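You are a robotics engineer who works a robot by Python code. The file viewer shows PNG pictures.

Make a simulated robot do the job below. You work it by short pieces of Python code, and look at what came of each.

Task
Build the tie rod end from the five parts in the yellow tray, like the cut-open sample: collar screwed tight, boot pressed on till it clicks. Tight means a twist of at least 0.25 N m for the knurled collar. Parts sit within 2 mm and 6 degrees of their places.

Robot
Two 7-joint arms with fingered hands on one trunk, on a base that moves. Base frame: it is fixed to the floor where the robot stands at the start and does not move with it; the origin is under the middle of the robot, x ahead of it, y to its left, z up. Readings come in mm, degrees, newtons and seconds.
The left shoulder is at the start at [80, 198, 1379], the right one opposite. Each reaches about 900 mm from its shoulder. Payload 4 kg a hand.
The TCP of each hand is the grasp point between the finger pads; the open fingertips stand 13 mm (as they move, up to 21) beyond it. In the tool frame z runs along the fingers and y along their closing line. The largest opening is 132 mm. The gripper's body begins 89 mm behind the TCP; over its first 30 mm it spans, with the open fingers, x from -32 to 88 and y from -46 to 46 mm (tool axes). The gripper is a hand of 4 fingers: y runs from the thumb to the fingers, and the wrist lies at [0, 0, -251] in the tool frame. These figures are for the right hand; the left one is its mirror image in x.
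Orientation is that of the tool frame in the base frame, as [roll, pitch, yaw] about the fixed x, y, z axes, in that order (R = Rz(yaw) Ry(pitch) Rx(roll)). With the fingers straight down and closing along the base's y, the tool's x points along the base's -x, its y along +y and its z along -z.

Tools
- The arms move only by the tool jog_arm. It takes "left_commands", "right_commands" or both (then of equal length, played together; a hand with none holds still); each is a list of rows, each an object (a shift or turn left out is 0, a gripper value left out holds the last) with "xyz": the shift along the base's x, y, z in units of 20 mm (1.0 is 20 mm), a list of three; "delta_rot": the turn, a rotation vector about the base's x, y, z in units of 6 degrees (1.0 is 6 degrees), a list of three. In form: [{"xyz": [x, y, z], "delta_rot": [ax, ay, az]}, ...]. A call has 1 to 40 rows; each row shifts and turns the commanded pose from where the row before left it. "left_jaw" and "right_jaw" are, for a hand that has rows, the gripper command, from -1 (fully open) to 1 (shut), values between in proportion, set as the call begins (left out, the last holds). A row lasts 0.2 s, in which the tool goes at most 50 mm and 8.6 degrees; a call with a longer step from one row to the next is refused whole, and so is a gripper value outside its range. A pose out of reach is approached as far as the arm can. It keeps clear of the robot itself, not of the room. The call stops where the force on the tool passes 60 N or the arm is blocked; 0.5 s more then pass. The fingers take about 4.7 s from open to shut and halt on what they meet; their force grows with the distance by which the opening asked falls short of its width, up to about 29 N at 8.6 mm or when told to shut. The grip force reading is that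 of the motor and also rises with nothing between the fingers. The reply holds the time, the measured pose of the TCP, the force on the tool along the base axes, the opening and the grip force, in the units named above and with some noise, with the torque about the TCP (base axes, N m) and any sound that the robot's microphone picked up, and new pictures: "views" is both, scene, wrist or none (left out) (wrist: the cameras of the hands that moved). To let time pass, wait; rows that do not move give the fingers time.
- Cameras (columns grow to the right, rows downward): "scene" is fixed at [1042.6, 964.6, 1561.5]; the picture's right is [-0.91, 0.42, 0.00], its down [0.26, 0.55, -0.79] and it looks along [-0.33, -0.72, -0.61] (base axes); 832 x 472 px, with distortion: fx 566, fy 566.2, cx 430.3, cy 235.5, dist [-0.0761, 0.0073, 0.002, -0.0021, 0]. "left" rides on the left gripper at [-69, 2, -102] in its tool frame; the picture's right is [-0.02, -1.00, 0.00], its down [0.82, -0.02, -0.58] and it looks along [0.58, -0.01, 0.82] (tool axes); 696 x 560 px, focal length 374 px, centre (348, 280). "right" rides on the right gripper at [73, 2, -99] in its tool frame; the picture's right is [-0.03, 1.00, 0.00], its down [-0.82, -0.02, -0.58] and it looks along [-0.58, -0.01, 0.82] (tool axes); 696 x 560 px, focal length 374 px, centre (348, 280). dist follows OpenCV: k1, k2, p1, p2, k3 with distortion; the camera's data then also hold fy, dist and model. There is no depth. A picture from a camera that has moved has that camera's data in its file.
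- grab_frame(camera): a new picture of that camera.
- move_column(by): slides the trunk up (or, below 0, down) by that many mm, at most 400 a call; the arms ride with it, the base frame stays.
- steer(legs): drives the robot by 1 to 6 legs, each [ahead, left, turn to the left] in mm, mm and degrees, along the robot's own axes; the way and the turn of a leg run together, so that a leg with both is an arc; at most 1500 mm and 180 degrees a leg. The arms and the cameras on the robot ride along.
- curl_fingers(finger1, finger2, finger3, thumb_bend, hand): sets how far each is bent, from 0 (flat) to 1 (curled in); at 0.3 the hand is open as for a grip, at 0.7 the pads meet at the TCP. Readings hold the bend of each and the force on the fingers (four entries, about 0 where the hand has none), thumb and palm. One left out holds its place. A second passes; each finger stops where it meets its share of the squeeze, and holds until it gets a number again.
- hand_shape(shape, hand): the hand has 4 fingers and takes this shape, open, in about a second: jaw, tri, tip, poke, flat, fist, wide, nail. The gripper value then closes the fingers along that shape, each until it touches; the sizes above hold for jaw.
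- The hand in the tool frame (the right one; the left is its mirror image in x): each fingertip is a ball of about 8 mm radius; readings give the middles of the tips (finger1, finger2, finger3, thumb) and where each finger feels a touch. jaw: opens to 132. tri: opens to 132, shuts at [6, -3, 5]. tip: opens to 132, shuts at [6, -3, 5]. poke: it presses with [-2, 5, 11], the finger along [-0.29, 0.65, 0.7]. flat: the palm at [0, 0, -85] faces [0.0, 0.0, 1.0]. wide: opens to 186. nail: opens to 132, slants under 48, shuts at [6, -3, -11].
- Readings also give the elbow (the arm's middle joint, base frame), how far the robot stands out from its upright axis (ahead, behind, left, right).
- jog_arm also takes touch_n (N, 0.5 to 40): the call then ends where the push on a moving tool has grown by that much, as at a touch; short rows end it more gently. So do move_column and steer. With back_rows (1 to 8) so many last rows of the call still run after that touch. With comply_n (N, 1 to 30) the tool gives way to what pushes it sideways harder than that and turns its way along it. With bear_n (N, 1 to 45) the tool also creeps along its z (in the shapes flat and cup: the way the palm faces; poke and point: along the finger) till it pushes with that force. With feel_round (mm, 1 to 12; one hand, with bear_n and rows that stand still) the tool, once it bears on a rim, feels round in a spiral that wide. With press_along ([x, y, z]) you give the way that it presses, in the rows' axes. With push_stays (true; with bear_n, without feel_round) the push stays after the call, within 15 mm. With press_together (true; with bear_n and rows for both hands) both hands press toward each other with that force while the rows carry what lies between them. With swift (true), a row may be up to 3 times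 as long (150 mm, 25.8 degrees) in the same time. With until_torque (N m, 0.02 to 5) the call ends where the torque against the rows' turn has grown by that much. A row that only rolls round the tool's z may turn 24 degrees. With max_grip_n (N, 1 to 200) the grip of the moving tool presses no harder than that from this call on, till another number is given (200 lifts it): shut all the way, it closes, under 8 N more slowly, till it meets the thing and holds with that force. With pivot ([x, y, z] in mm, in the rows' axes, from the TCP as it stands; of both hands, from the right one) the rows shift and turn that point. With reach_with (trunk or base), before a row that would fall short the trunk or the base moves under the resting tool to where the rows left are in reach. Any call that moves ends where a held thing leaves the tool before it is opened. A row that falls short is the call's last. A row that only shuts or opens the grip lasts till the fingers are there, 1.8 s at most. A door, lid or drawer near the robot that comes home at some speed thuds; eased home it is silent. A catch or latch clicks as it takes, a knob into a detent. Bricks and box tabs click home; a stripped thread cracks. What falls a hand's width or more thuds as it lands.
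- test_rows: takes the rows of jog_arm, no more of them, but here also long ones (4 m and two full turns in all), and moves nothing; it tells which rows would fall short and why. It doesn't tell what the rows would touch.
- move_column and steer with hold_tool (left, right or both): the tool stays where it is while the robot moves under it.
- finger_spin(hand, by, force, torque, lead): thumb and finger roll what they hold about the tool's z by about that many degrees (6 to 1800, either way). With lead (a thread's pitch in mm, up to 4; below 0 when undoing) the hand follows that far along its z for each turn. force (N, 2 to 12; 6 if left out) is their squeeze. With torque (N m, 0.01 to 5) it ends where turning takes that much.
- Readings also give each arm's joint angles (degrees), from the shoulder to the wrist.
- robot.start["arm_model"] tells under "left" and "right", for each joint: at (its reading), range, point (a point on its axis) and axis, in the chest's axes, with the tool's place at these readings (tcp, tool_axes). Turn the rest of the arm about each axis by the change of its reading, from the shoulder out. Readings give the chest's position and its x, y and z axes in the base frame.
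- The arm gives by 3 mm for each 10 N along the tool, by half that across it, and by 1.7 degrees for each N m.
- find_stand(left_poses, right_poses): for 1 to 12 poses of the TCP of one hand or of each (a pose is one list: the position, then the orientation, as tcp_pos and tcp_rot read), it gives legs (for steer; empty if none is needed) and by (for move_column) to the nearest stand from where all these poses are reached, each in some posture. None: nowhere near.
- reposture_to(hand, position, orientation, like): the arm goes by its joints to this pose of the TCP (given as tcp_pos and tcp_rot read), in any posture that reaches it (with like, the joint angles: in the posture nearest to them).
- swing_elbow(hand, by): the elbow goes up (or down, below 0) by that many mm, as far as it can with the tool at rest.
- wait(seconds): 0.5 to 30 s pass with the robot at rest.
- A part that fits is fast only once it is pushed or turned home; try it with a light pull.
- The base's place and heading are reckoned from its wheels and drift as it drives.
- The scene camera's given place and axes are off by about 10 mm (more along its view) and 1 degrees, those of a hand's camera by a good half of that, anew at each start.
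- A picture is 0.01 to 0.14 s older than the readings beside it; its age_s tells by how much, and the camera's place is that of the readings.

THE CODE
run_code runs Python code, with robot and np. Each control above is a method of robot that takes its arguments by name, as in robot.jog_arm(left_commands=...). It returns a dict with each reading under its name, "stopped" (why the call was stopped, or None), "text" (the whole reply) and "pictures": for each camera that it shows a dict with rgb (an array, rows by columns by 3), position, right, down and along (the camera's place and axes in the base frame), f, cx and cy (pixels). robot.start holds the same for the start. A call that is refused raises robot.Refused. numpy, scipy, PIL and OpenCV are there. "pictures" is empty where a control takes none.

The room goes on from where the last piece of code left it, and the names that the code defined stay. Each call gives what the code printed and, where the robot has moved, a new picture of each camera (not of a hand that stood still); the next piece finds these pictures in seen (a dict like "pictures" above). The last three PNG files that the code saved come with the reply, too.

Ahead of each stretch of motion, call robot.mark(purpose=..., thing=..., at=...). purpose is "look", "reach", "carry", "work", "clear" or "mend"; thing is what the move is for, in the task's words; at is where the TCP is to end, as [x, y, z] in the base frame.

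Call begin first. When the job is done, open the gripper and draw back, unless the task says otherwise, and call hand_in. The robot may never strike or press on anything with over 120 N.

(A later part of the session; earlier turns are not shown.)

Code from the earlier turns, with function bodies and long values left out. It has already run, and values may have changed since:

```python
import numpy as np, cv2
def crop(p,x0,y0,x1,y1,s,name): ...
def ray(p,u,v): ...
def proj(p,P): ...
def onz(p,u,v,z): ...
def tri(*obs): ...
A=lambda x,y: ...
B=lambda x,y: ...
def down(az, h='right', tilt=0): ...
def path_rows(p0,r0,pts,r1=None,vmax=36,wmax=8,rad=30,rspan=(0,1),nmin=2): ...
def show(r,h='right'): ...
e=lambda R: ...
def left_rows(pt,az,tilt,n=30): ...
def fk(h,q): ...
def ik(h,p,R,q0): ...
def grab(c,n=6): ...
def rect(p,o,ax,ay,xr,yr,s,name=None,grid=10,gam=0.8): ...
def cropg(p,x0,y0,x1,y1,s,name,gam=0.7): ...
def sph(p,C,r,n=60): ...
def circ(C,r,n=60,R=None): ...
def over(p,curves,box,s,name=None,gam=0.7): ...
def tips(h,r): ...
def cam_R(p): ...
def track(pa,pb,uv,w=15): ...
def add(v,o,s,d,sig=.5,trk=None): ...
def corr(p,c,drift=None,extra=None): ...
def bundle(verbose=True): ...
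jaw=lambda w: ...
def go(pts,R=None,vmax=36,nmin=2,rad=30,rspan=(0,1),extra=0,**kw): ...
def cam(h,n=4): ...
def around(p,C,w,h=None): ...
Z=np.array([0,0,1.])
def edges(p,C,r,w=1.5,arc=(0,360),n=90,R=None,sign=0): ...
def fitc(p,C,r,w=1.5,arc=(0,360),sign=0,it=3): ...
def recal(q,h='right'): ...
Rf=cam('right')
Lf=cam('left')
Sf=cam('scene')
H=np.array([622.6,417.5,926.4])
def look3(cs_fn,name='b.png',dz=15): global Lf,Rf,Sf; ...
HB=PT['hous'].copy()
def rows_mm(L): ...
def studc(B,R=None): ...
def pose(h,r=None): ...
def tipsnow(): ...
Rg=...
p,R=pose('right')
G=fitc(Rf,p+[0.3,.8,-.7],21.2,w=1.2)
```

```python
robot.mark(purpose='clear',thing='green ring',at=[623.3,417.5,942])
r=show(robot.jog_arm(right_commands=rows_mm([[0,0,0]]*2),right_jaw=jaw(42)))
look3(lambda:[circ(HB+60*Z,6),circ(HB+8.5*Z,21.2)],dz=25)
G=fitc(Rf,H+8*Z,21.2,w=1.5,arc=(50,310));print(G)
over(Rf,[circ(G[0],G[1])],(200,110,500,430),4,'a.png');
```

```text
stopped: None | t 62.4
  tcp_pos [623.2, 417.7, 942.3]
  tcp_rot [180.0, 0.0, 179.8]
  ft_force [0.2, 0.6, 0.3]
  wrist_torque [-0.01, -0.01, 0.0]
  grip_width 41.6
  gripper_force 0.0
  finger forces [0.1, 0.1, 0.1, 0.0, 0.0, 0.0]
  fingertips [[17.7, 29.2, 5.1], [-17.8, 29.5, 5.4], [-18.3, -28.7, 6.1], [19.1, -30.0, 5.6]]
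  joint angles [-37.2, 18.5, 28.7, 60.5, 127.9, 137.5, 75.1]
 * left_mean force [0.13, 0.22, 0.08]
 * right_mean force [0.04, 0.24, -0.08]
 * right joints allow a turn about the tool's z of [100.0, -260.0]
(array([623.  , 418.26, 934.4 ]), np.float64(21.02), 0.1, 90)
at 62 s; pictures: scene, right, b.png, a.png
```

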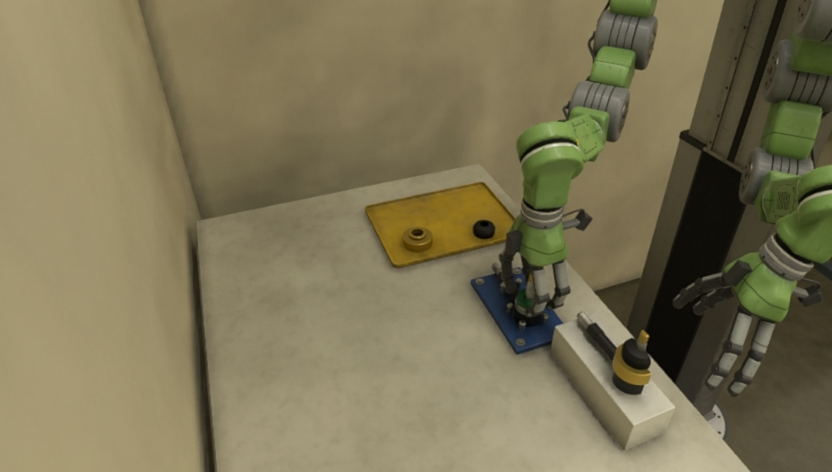

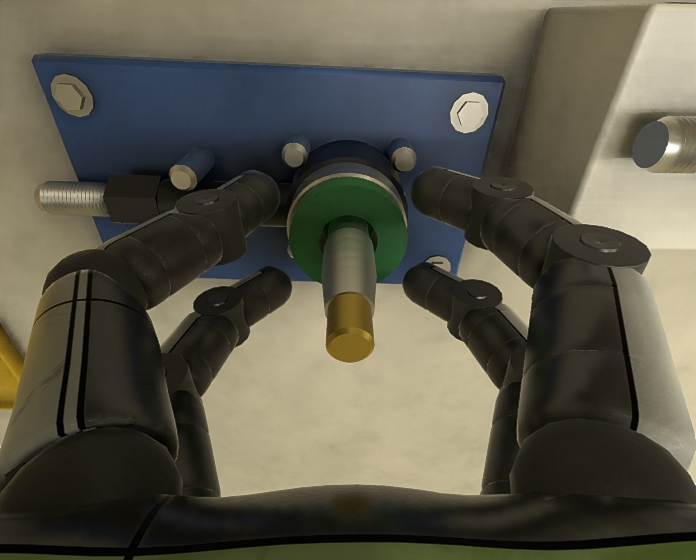

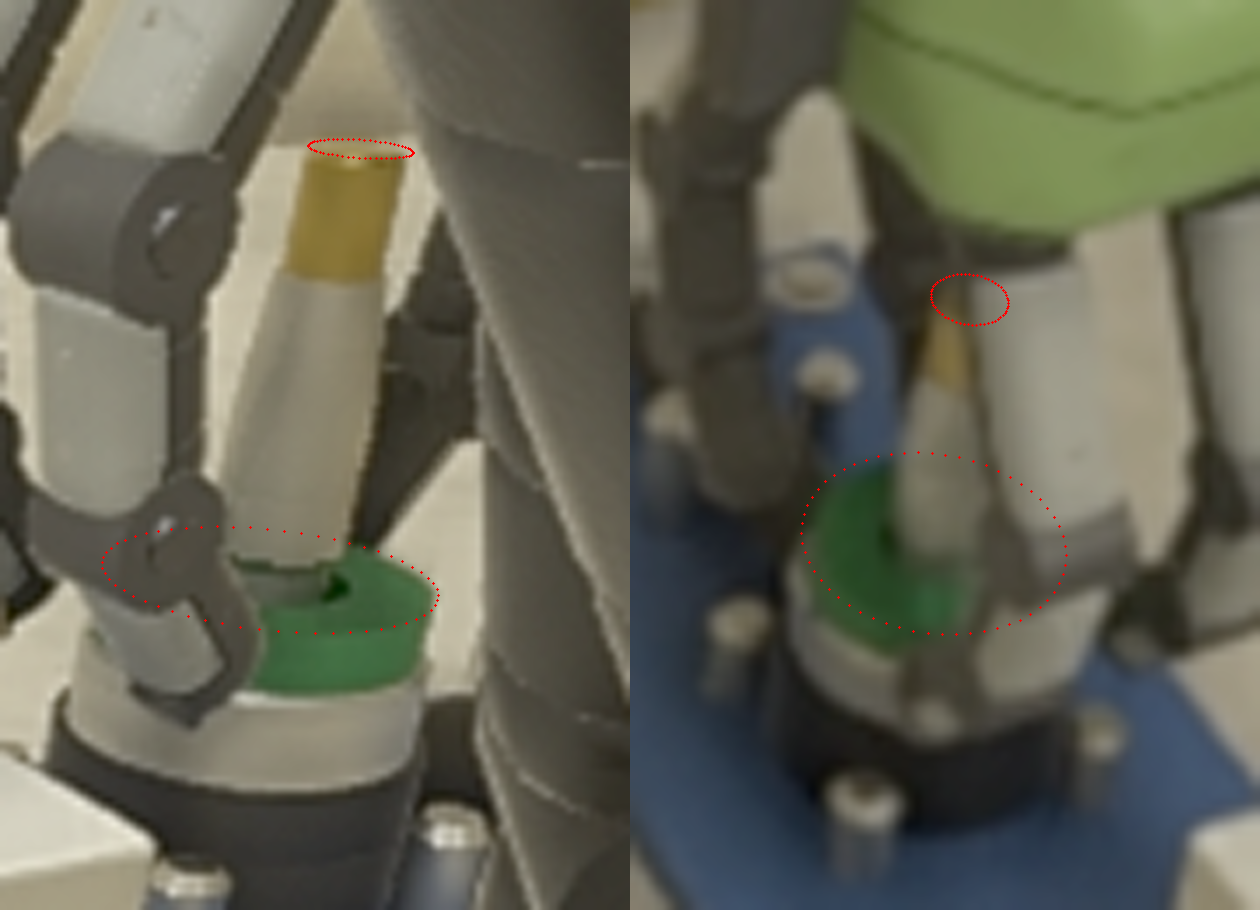

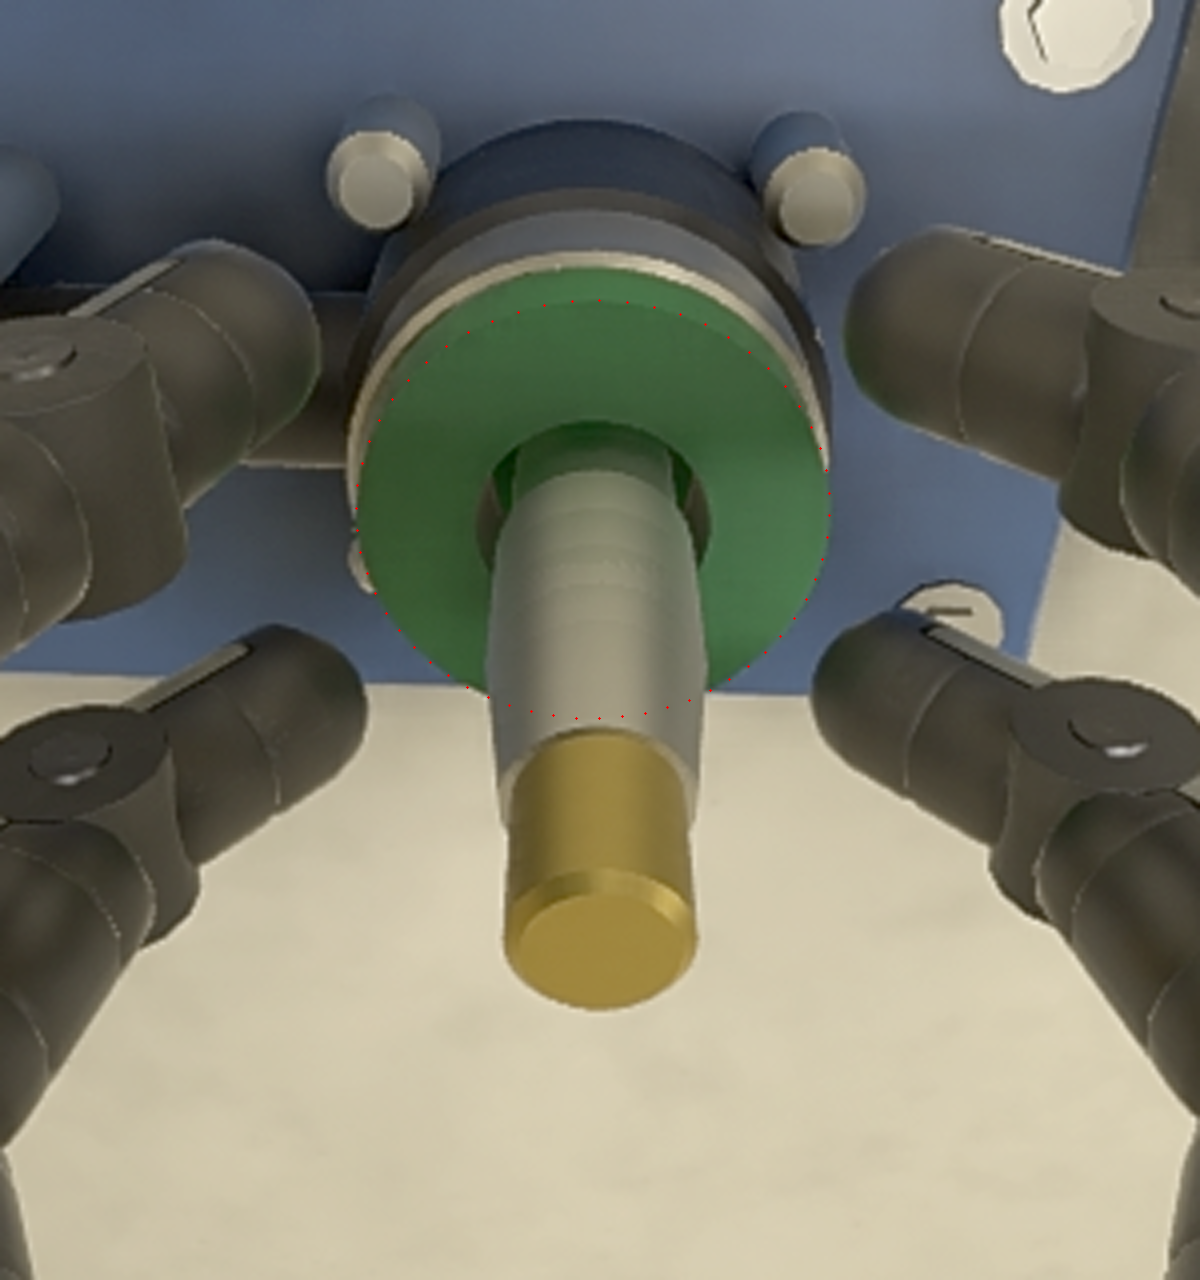

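```python
robot.mark(purpose='reach',thing='knurled collar',at=[704,152.3,899])
r=go([[623.3,417.5,1016],[655,330,1016],[704,152.3,965],[704,152.3,925]],down(110),rad=25,right_jaw=jaw(64))
Rg=cam('right');p,R=pose('right');print(p)
for z in(908,910):
    G=fitc(Rg,[704,152.3,z],11.75,w=2.5,sign=1);G2=fitc(Rg,G[0]-7.5*Z,29,w=1.2);print(G,G2,G[0]-p)
over(Rg,[circ(G[0],G[1]),circ(G2[0],G2[1])]+[sph(Rg,t,8.4) for t in tipsnow()],(180,90,520,330),4,'a.png');
```

```text
stopped: None | t 66.7
  tcp_pos [704.2, 151.9, 924.9]
  tcp_rot [179.8, -0.4, -69.8]
  ft_force [-0.1, 0.8, 0.4]
  wrist_torque [0.02, 0.0, 0.02]
  grip_width 63.5
  gripper_force 0.1
  finger forces [0.0, 0.0, 0.1, 0.0, 0.0, 0.0]
  fingertips [[18.3, 39.8, 4.9], [-17.4, 38.6, 4.7], [-17.4, -40.2, 5.7], [20.0, -40.5, 4.9]]
  joint angles [-4.8, 4.5, 55.2, 39.9, 136.5, 123.9, -58.7]
 * right joints allow a turn about the tool's z of [240.0, -120.0]
[703.81 152.13 924.88]
(array([703.36, 152.17, 908.  ]), np.float64(11.98), 0.05, 90) (array([703.28, 152.32, 900.5 ]), np.float64(28.46), 0.04, 90) [ -0.45   0.04 -16.88]
(array([703.71, 151.2 , 910.  ]), np.float64(11.8), 0.05, 90) (array([703.84, 150.73, 902.5 ]), np.float64(28.52), 0.15, 90) [ -0.1   -0.93 -14.88]
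at 67 s; pictures: scene, right, a.png
```

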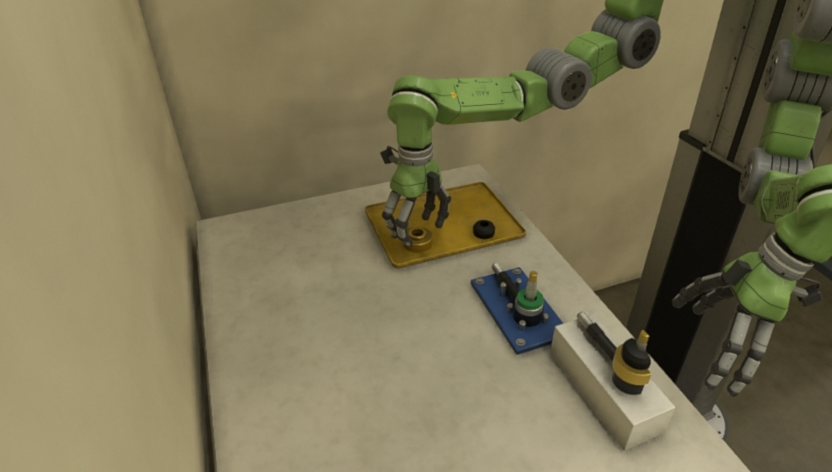

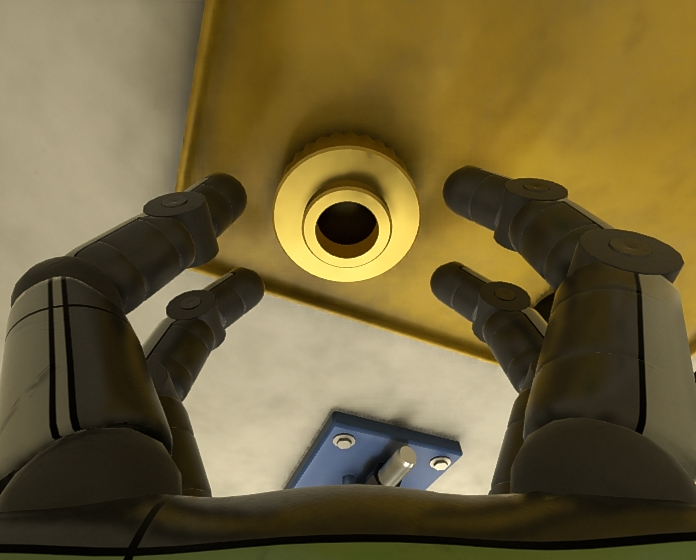

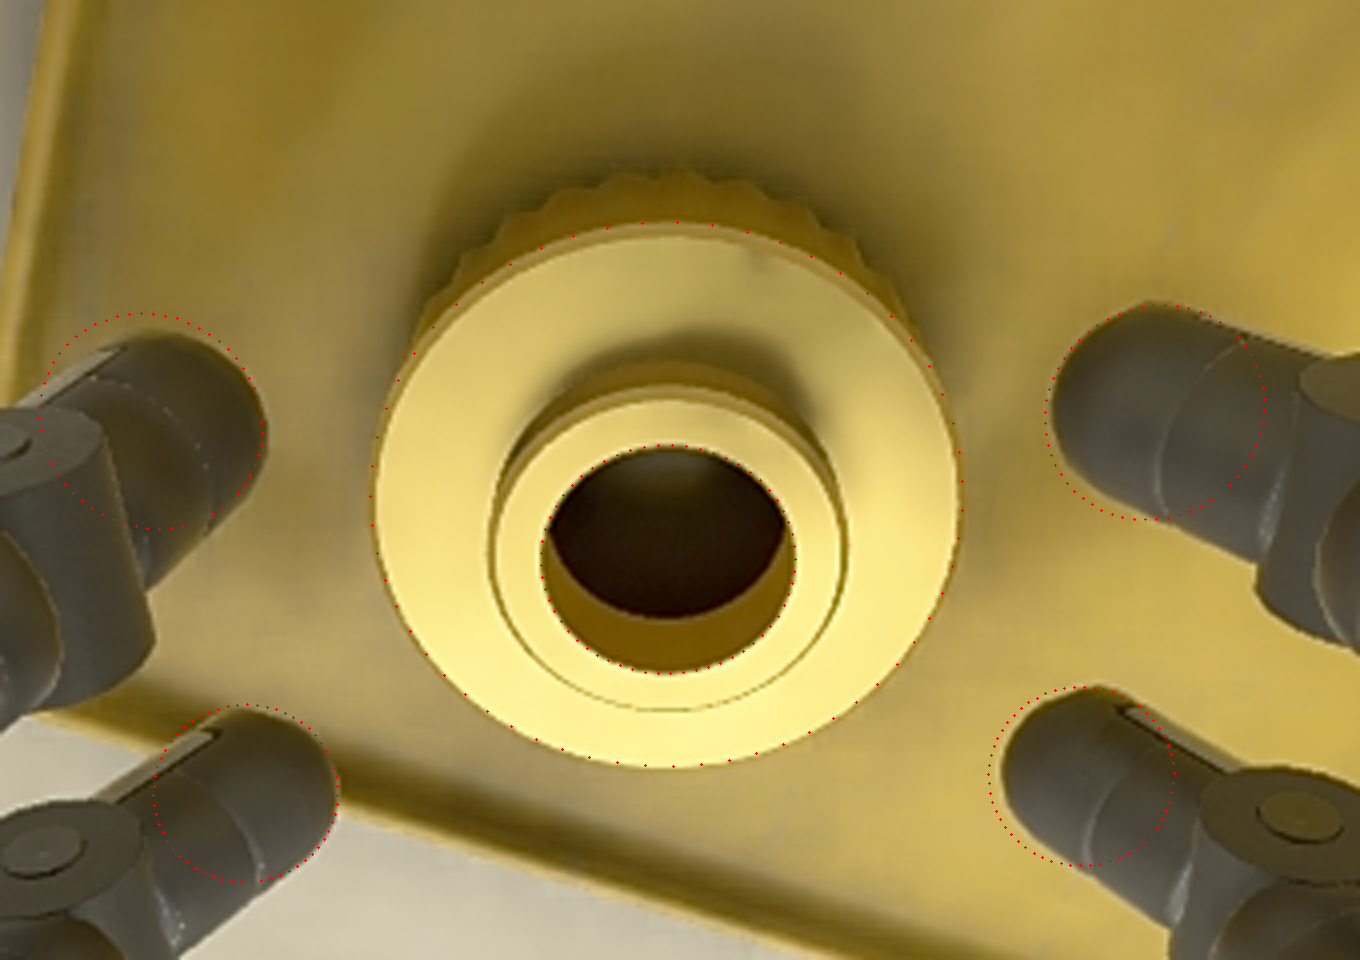

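```python
robot.mark(purpose='reach',thing='knurled collar',at=[703.6,152,899.5])
r=go([[703.6,152,899.5]],down(110),vmax=10)
r=show(robot.jog_arm(right_commands=rows_mm([[0,0,0]]*4),right_jaw=1,max_grip_n=14))
Rg=cam('right');p,R=pose('right');print(p)
G=fitc(Rg,[p[0],p[1],908.5],11.9,w=2,sign=1);G2=fitc(Rg,G[0]-7.5*Z,28.5,w=1);print(G,G2,R.inv().apply(G[0]-p))
over(Rg,[circ(G[0],G[1]),circ(G2[0],G2[1])],(180,110,520,350),4,'a.png');
```

```text
stopped: None | t 67.8
  tcp_pos [702.7, 152.2, 901.2]
  tcp_rot [179.8, 0.2, -69.9]
  ft_force [0.6, 0.3, 0.1]
  wrist_torque [-0.01, 0.04, -0.04]
  grip_width 63.5
  gripper_force 0.1
  finger forces [0.0, 0.0, 0.0, 0.0, 0.1, 0.1]
  fingertips [[18.3, 39.8, 4.9], [-17.4, 38.6, 4.7], [-17.4, -40.2, 5.7], [20.0, -40.5, 4.9]]
  joint angles [-4.6, 5.2, 51.1, 40.4, 139.6, 119.4, -56.2]
 * right joints allow a turn about the tool's z of [230.0, -120.0]
stopped: None | t 69.8
  tcp_pos [702.6, 151.9, 900.7]
  tcp_rot [179.9, 0.1, -69.9]
  ft_force [0.0, 0.4, 0.5]
  wrist_torque [-0.01, 0.02, 0.0]
  grip_width 41.0
  gripper_force 14.0
  finger forces [12.1, 13.9, 12.0, 0.0, 14.1, 0.0]
  fingertips [[18.1, 27.9, 5.5], [-18.2, 27.2, 5.1], [-17.7, -27.5, 5.1], [19.4, -28.7, 4.8]]
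  joint angles [-4.6, 5.1, 51.1, 40.5, 139.6, 119.3, -56.1]
 * left_mean force [0.07, 0.02, 0.07]
 * right_mean force [0.13, -0.03, -0.02]
 * right_touch [[15.7, 24.1, 5.8], [-15.8, 22.4, 4.9], [-16.3, -21.0, 5.2], [17.2, -24.1, 4.8]]
 * right joints allow a turn about the tool's z of [230.0, -120.0]
[703.77 152.54 899.25]
(array([703.88, 151.93, 908.5 ]), np.float64(11.97), 0.05, 90) (array([703.85, 152.18, 901.  ]), np.float64(28.42), 0.05, 90) [ 0.58  0.09 -9.26]
at 70 s; pictures: scene, right, a.png
```

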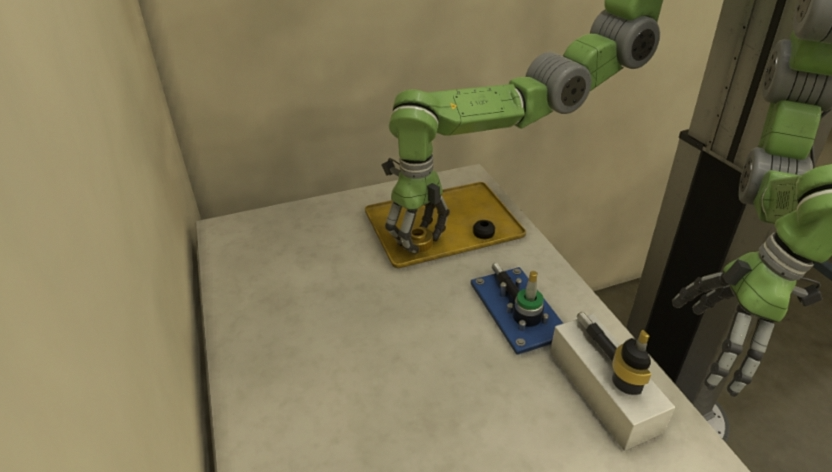

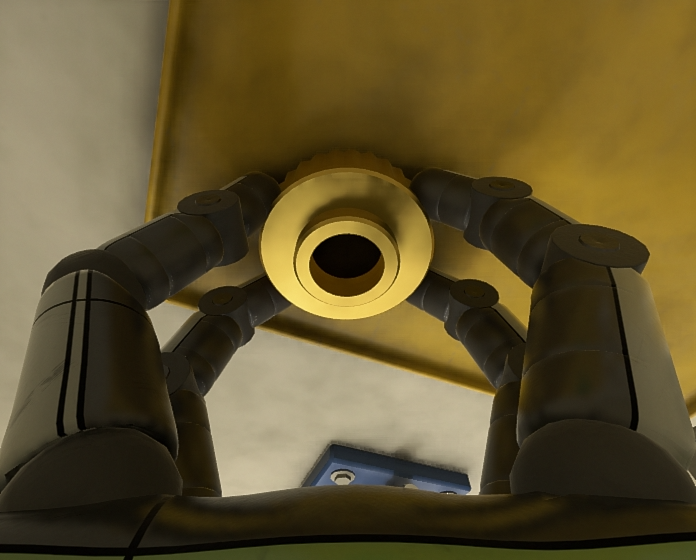

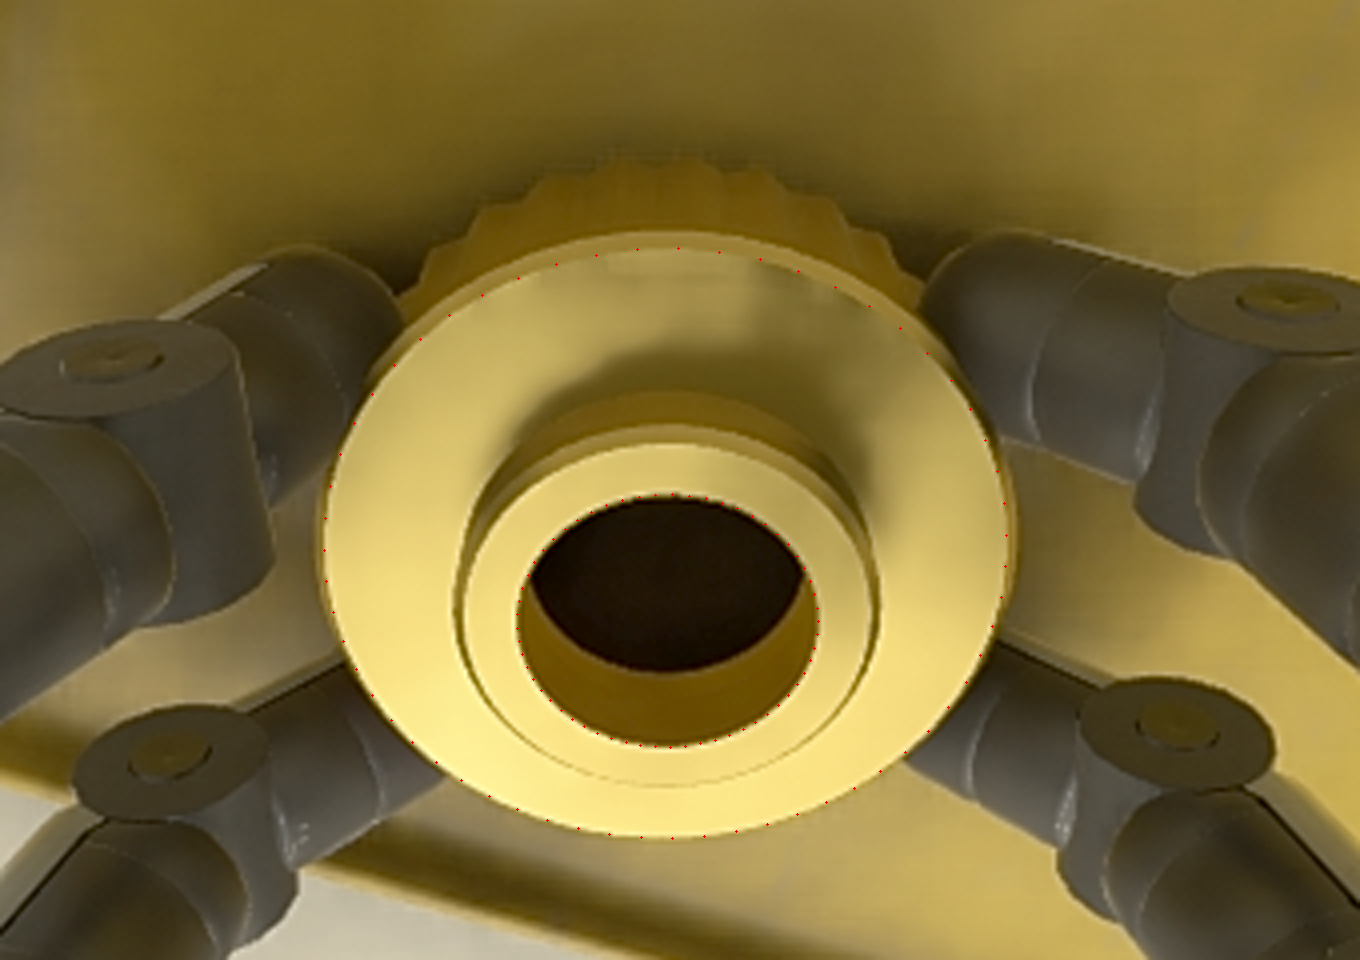

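```python
pts=[[703.7,152.5,950],[640,340,1018],[623,418,1018],[623,418,985]]
p,R=pose('right');rows=path_rows(p,R,pts,down(222),rad=25,vmax=30,rspan=(.05,1))
t=robot.test_rows(right_commands=rows)['text'];print(len(rows),t)
if t.startswith('every'):
    robot.mark(purpose='carry',thing='knurled collar',at=[623,418,944])
    r=show(robot.jog_arm(right_commands=rows))
    p,R=pose('right');print(p)
    look3(lambda:[circ(HB,22.5),circ(HB+(p[2]-18-926.4)*Z,29)],dz=30)
    G=fitc(Rf,p+9.2*Z,11.9,w=1.5,sign=1);print(G,R.inv().apply(G[0]-p))
    G2=fitc(Rf,H+8*Z,21.1,w=2.5,arc=(-30,110));print(G2)
    over(Rf,[circ(G[0],G[1]),circ(G2[0],G2[1])],(180,60,520,350),4,'a.png');
```

```text
18 every row is in reach
right fingertips at the last pose, as now bent (base frame): [[655.0, 409.0, 980.0], [627.0, 387.0, 980.0], [591.0, 427.0, 980.0], [618.0, 452.0, 980.0]]
stopped: None | t 74.6
  tcp_pos [622.9, 418.4, 986.5]
  tcp_rot [-180.0, 0.2, 41.7]
  ft_force [0.7, 0.0, -1.5]
  wrist_torque [0.0, 0.02, 0.02]
  grip_width 41.0
  gripper_force 13.8
  finger forces [11.9, 13.8, 11.8, 0.0, 14.0, 0.0]
  fingertips [[17.2, 28.3, 4.6], [-18.2, 27.2, 5.1], [-17.7, -27.5, 5.1], [19.4, -28.7, 4.8]]
  joint angles [-37.2, 8.5, 69.1, 22.6, 136.2, 124.9, -138.3]
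 * right_touch [[15.8, 24.2, 5.4], [-16.3, 22.6, 5.1], [-15.8, -21.6, 5.0], [17.1, -23.6, 4.9]]
 * right joints allow a turn about the tool's z of [340.0, -40.0]
[623.77 418.63 984.89]
(array([623.85, 418.78, 994.09]), np.float64(11.62), 0.34, 89) [ 0.12 -0.07 -9.2 ]
(array([623.77, 416.39, 934.4 ]), np.float64(22.16), 0.44, 90)
at 75 s; pictures: scene, right, b.png, a.png
```

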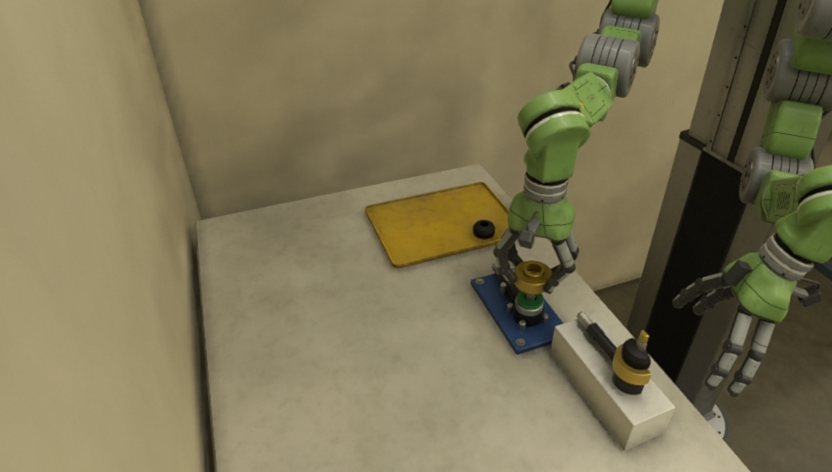

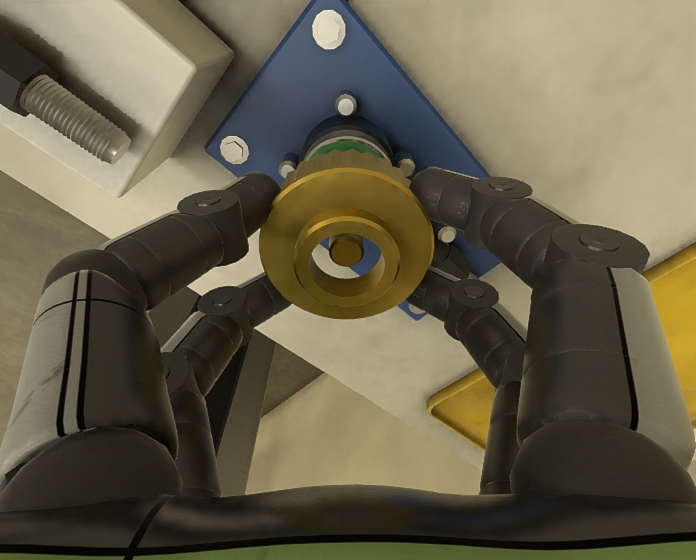

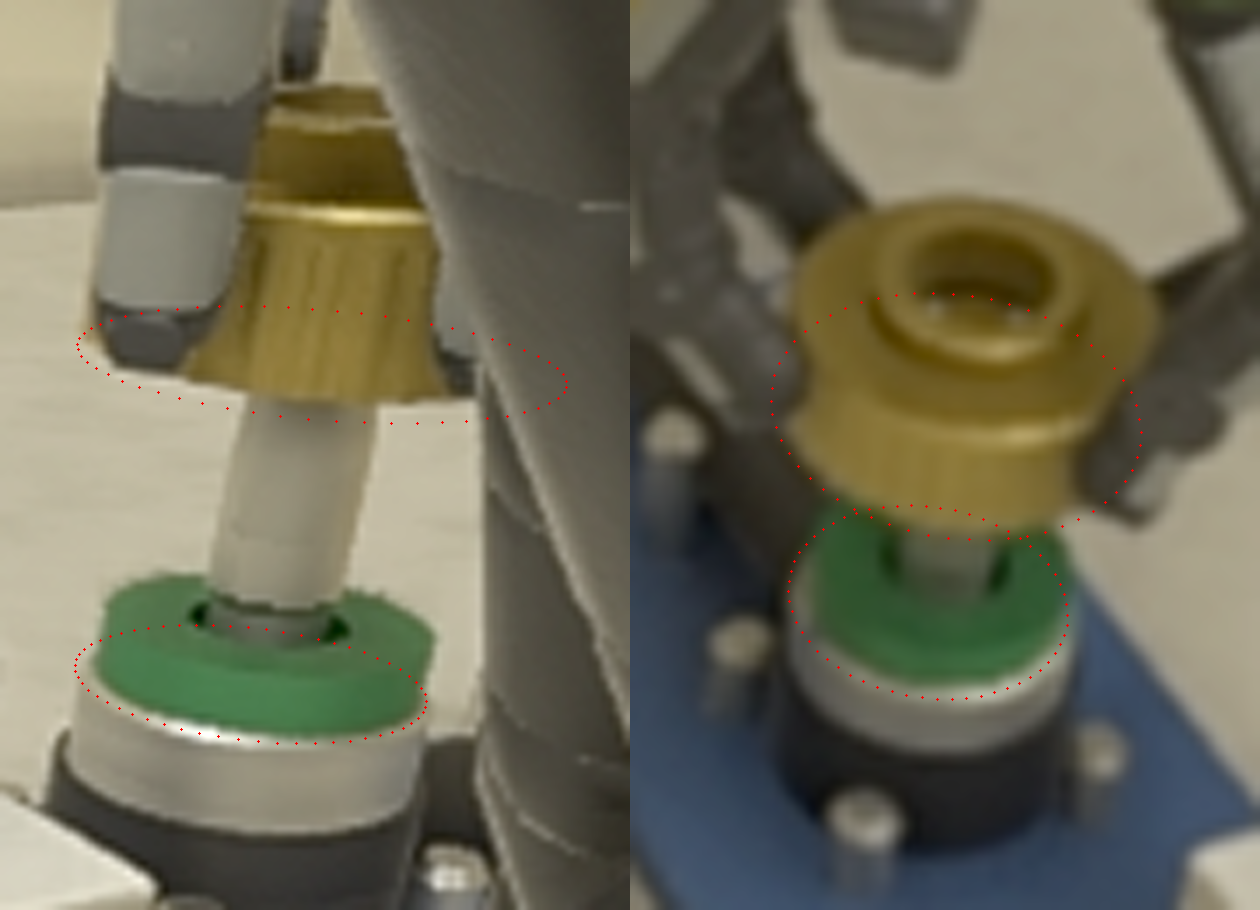

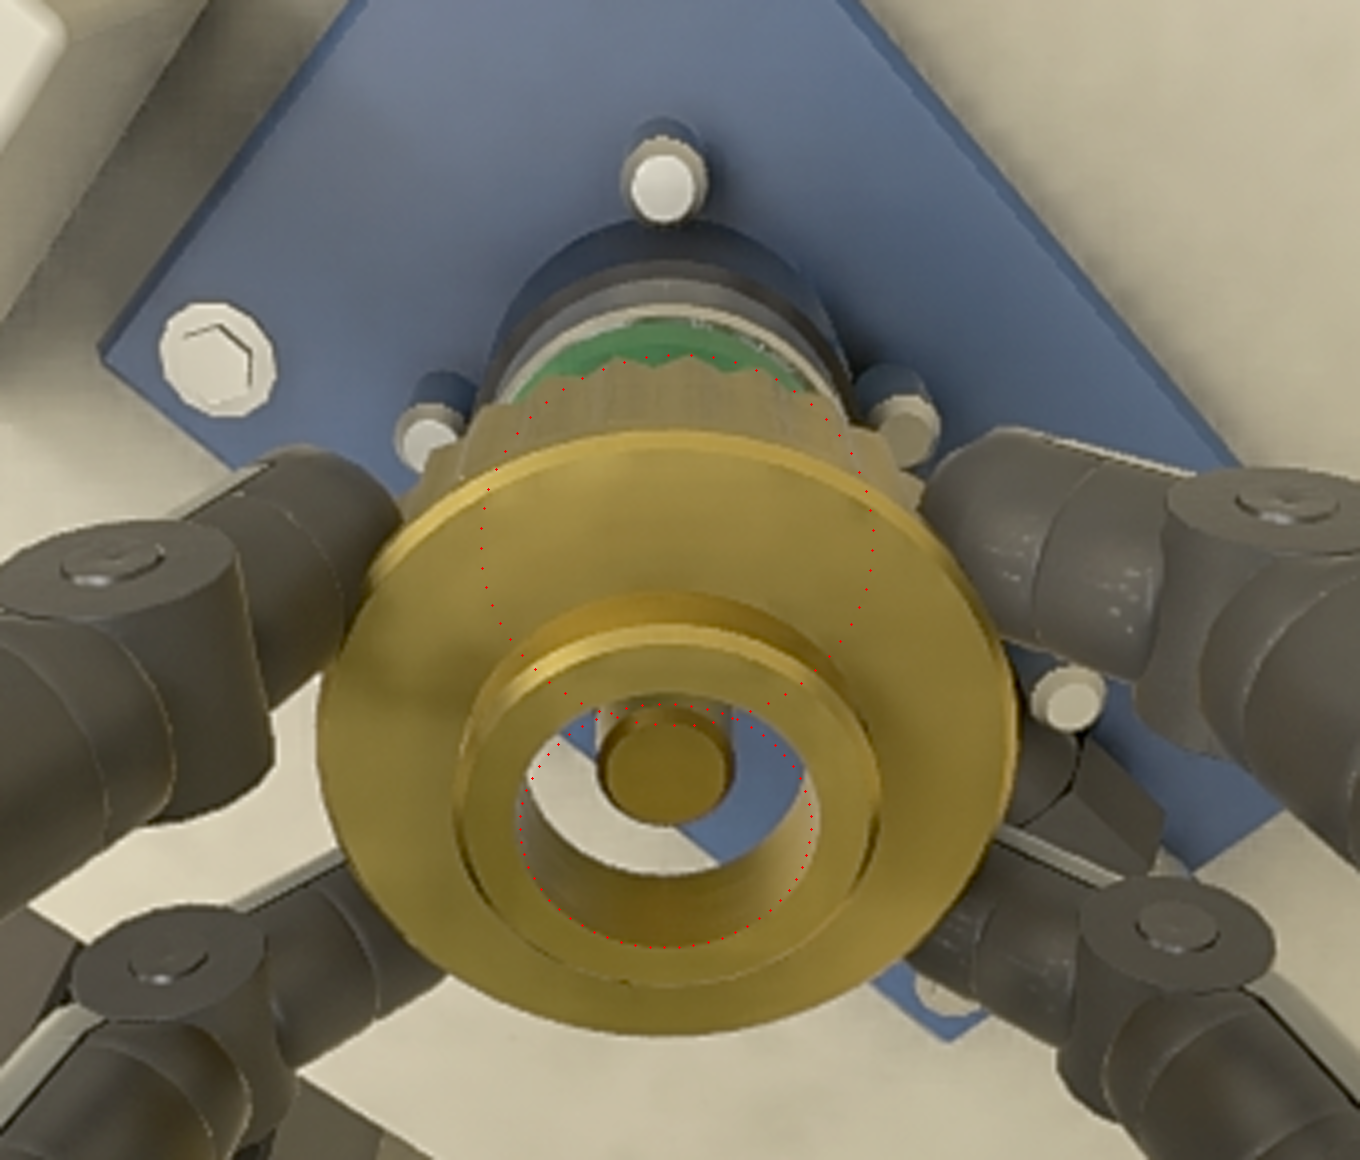

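```python
robot.mark(purpose='carry',thing='knurled collar',at=[623.6,418.2,943])
r=show(robot.jog_arm(right_commands=rows_mm([[.5,-.2,-3]]+[[0,0,-5]]*6+[[0,0,-2.5]]*2+[[0,0,-1.5]]*8),touch_n=3))
p,R=pose('right');print(p)
look3(lambda:[circ(HB,29)],dz=15)
over(Rf,[],(180,60,520,400),3,'a.png');
```

```text
stopped: stopped in row 14 (right hand): the force on the tool changed by as much as was asked; the commanded pose now lies on the row's line, as far along as the tool got | t 78.0
  tcp_pos [622.5, 419.1, 940.9]
  tcp_rot [-180.0, 0.1, 41.6]
  ft_force [-0.9, -0.5, -3.2]
  wrist_torque [0.05, -0.03, -0.04]
  grip_width 41.0
  gripper_force 14.2
  finger forces [11.6, 14.2, 12.3, 0.1, 14.7, 0.1]
  fingertips [[17.2, 28.3, 4.6], [-18.2, 27.2, 5.1], [-17.7, -27.5, 5.1], [19.4, -28.7, 4.8]]
  joint angles [-37.3, 8.9, 62.1, 24.6, 140.3, 117.8, -134.1]
 * right_touch [[15.0, 23.1, 4.7], [-16.0, 22.9, 4.4], [-16.5, -22.2, 5.5], [15.5, -24.4, 4.6]]
 * right joints allow a turn about the tool's z of [320.0, -40.0]
 * stopped in row 14 (right hand) the force on the tool changed by as much as was asked; the commanded pose now lies on the row's line, as far along as the tool got
[624.96 419.11 940.04]
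at 78 s; pictures: scene, right, b.png, a.png
```

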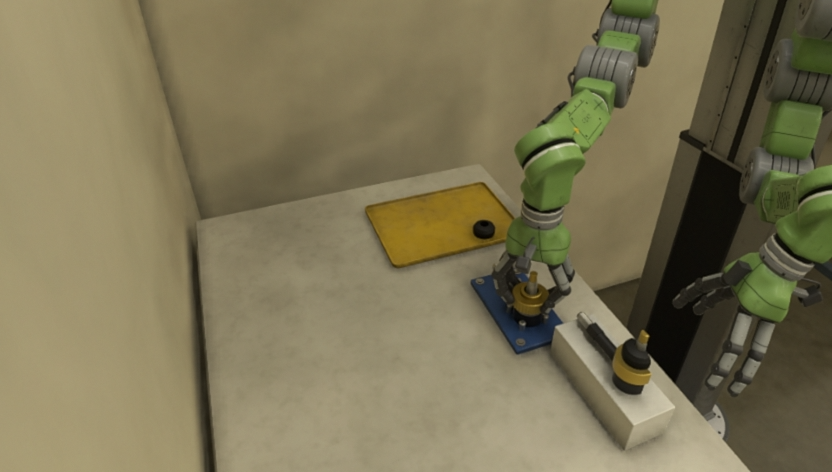

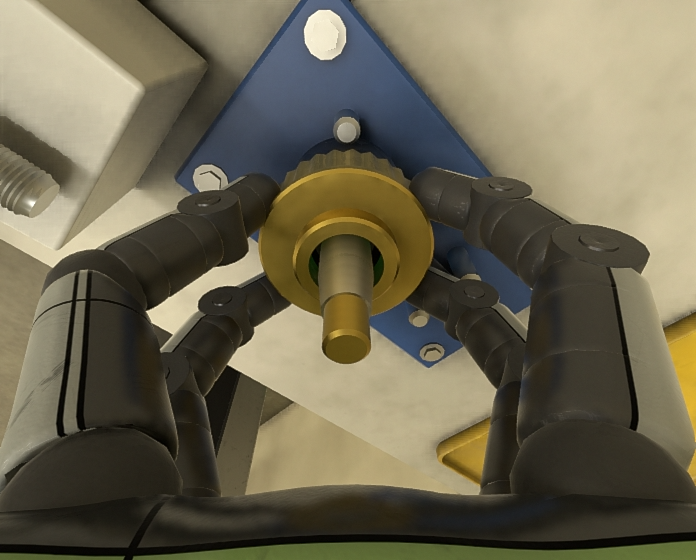

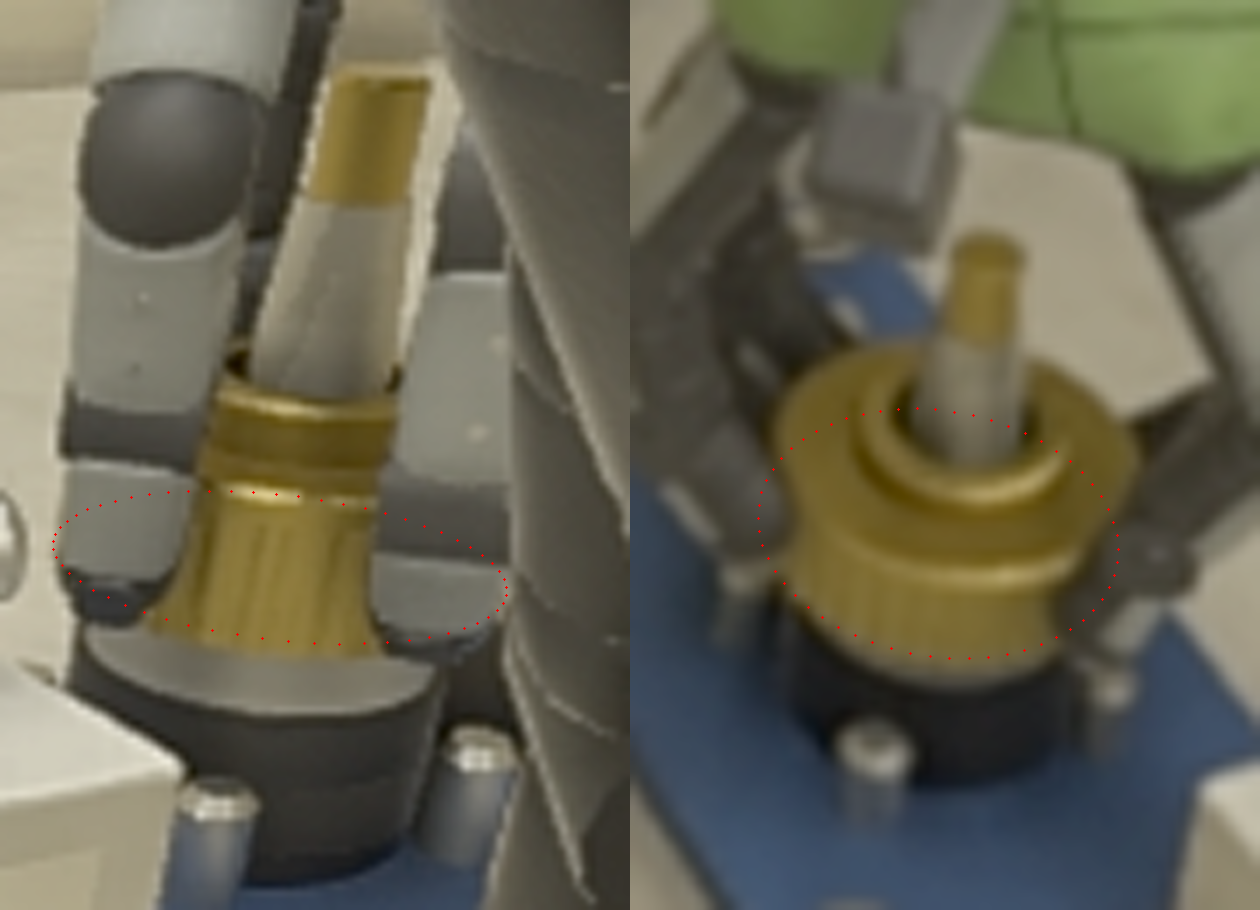

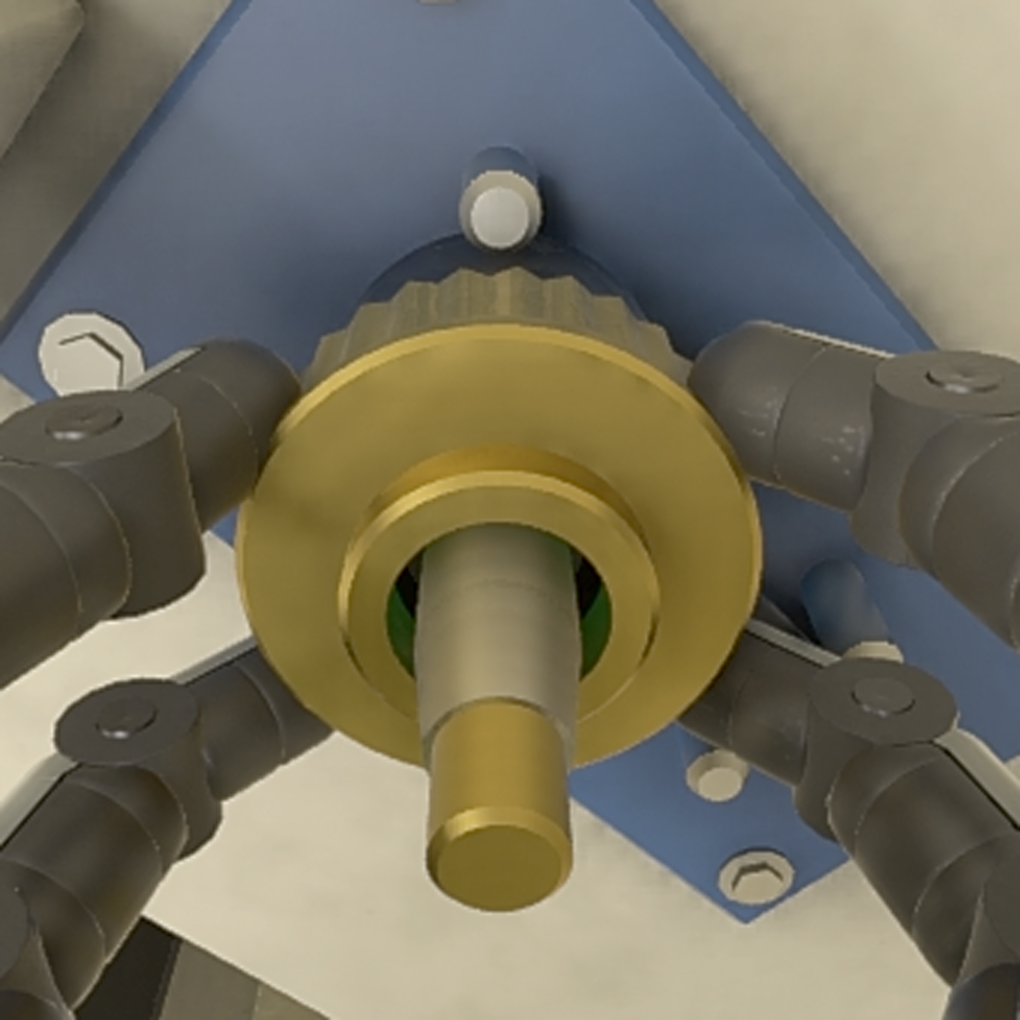

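```python
def turn_rows(L,pitch=0):return [{'xyz':[0,0,a/360*pitch/20],'delta_rot':[0,0,a/6]} for a in L]
Lc0,Sc0,Rc0=Lf,Sf,Rf
robot.mark(purpose='work',thing='knurled collar',at=[623.5,418.5,938])
L=[-3,-5,-7,-9]+[-12]*21+[-9,-6,-3];print(sum(L))
r=show(robot.jog_arm(right_commands=turn_rows(L),bear_n=3,until_torque=0.15))
p,R=pose('right');print(p)
look3(lambda:[circ(HB,29)],dz=15)
over(Rf,[],(180,60,520,400),3,'a.png');
```

```text
-294
stopped: None | t 84.1
  tcp_pos [623.5, 419.0, 940.6]
  tcp_rot [-180.0, 0.2, 107.9]
  ft_force [0.7, -2.1, -0.6]
  wrist_torque [0.0, 0.02, 0.03]
  grip_width 41.6
  gripper_force 13.8
  finger forces [12.6, 14.9, 13.1, 0.1, 13.8, 0.0]
  fingertips [[17.2, 28.3, 4.6], [-18.2, 27.2, 5.1], [-17.7, -27.5, 5.1], [19.4, -28.7, 4.8]]
  joint angles [-37.3, 21.2, 21.9, 65.1, 126.9, 138.5, 146.3]
 * right_touch [[15.6, 24.0, 4.2], [-16.5, 20.9, 4.7], [-16.7, -22.3, 5.5], [15.7, -24.1, 5.4]]
 * right joints allow a turn about the tool's z of [20.0, -330.0]
[622.91 416.88 940.6 ]
at 84 s; pictures: scene, right, b.png, a.png
```

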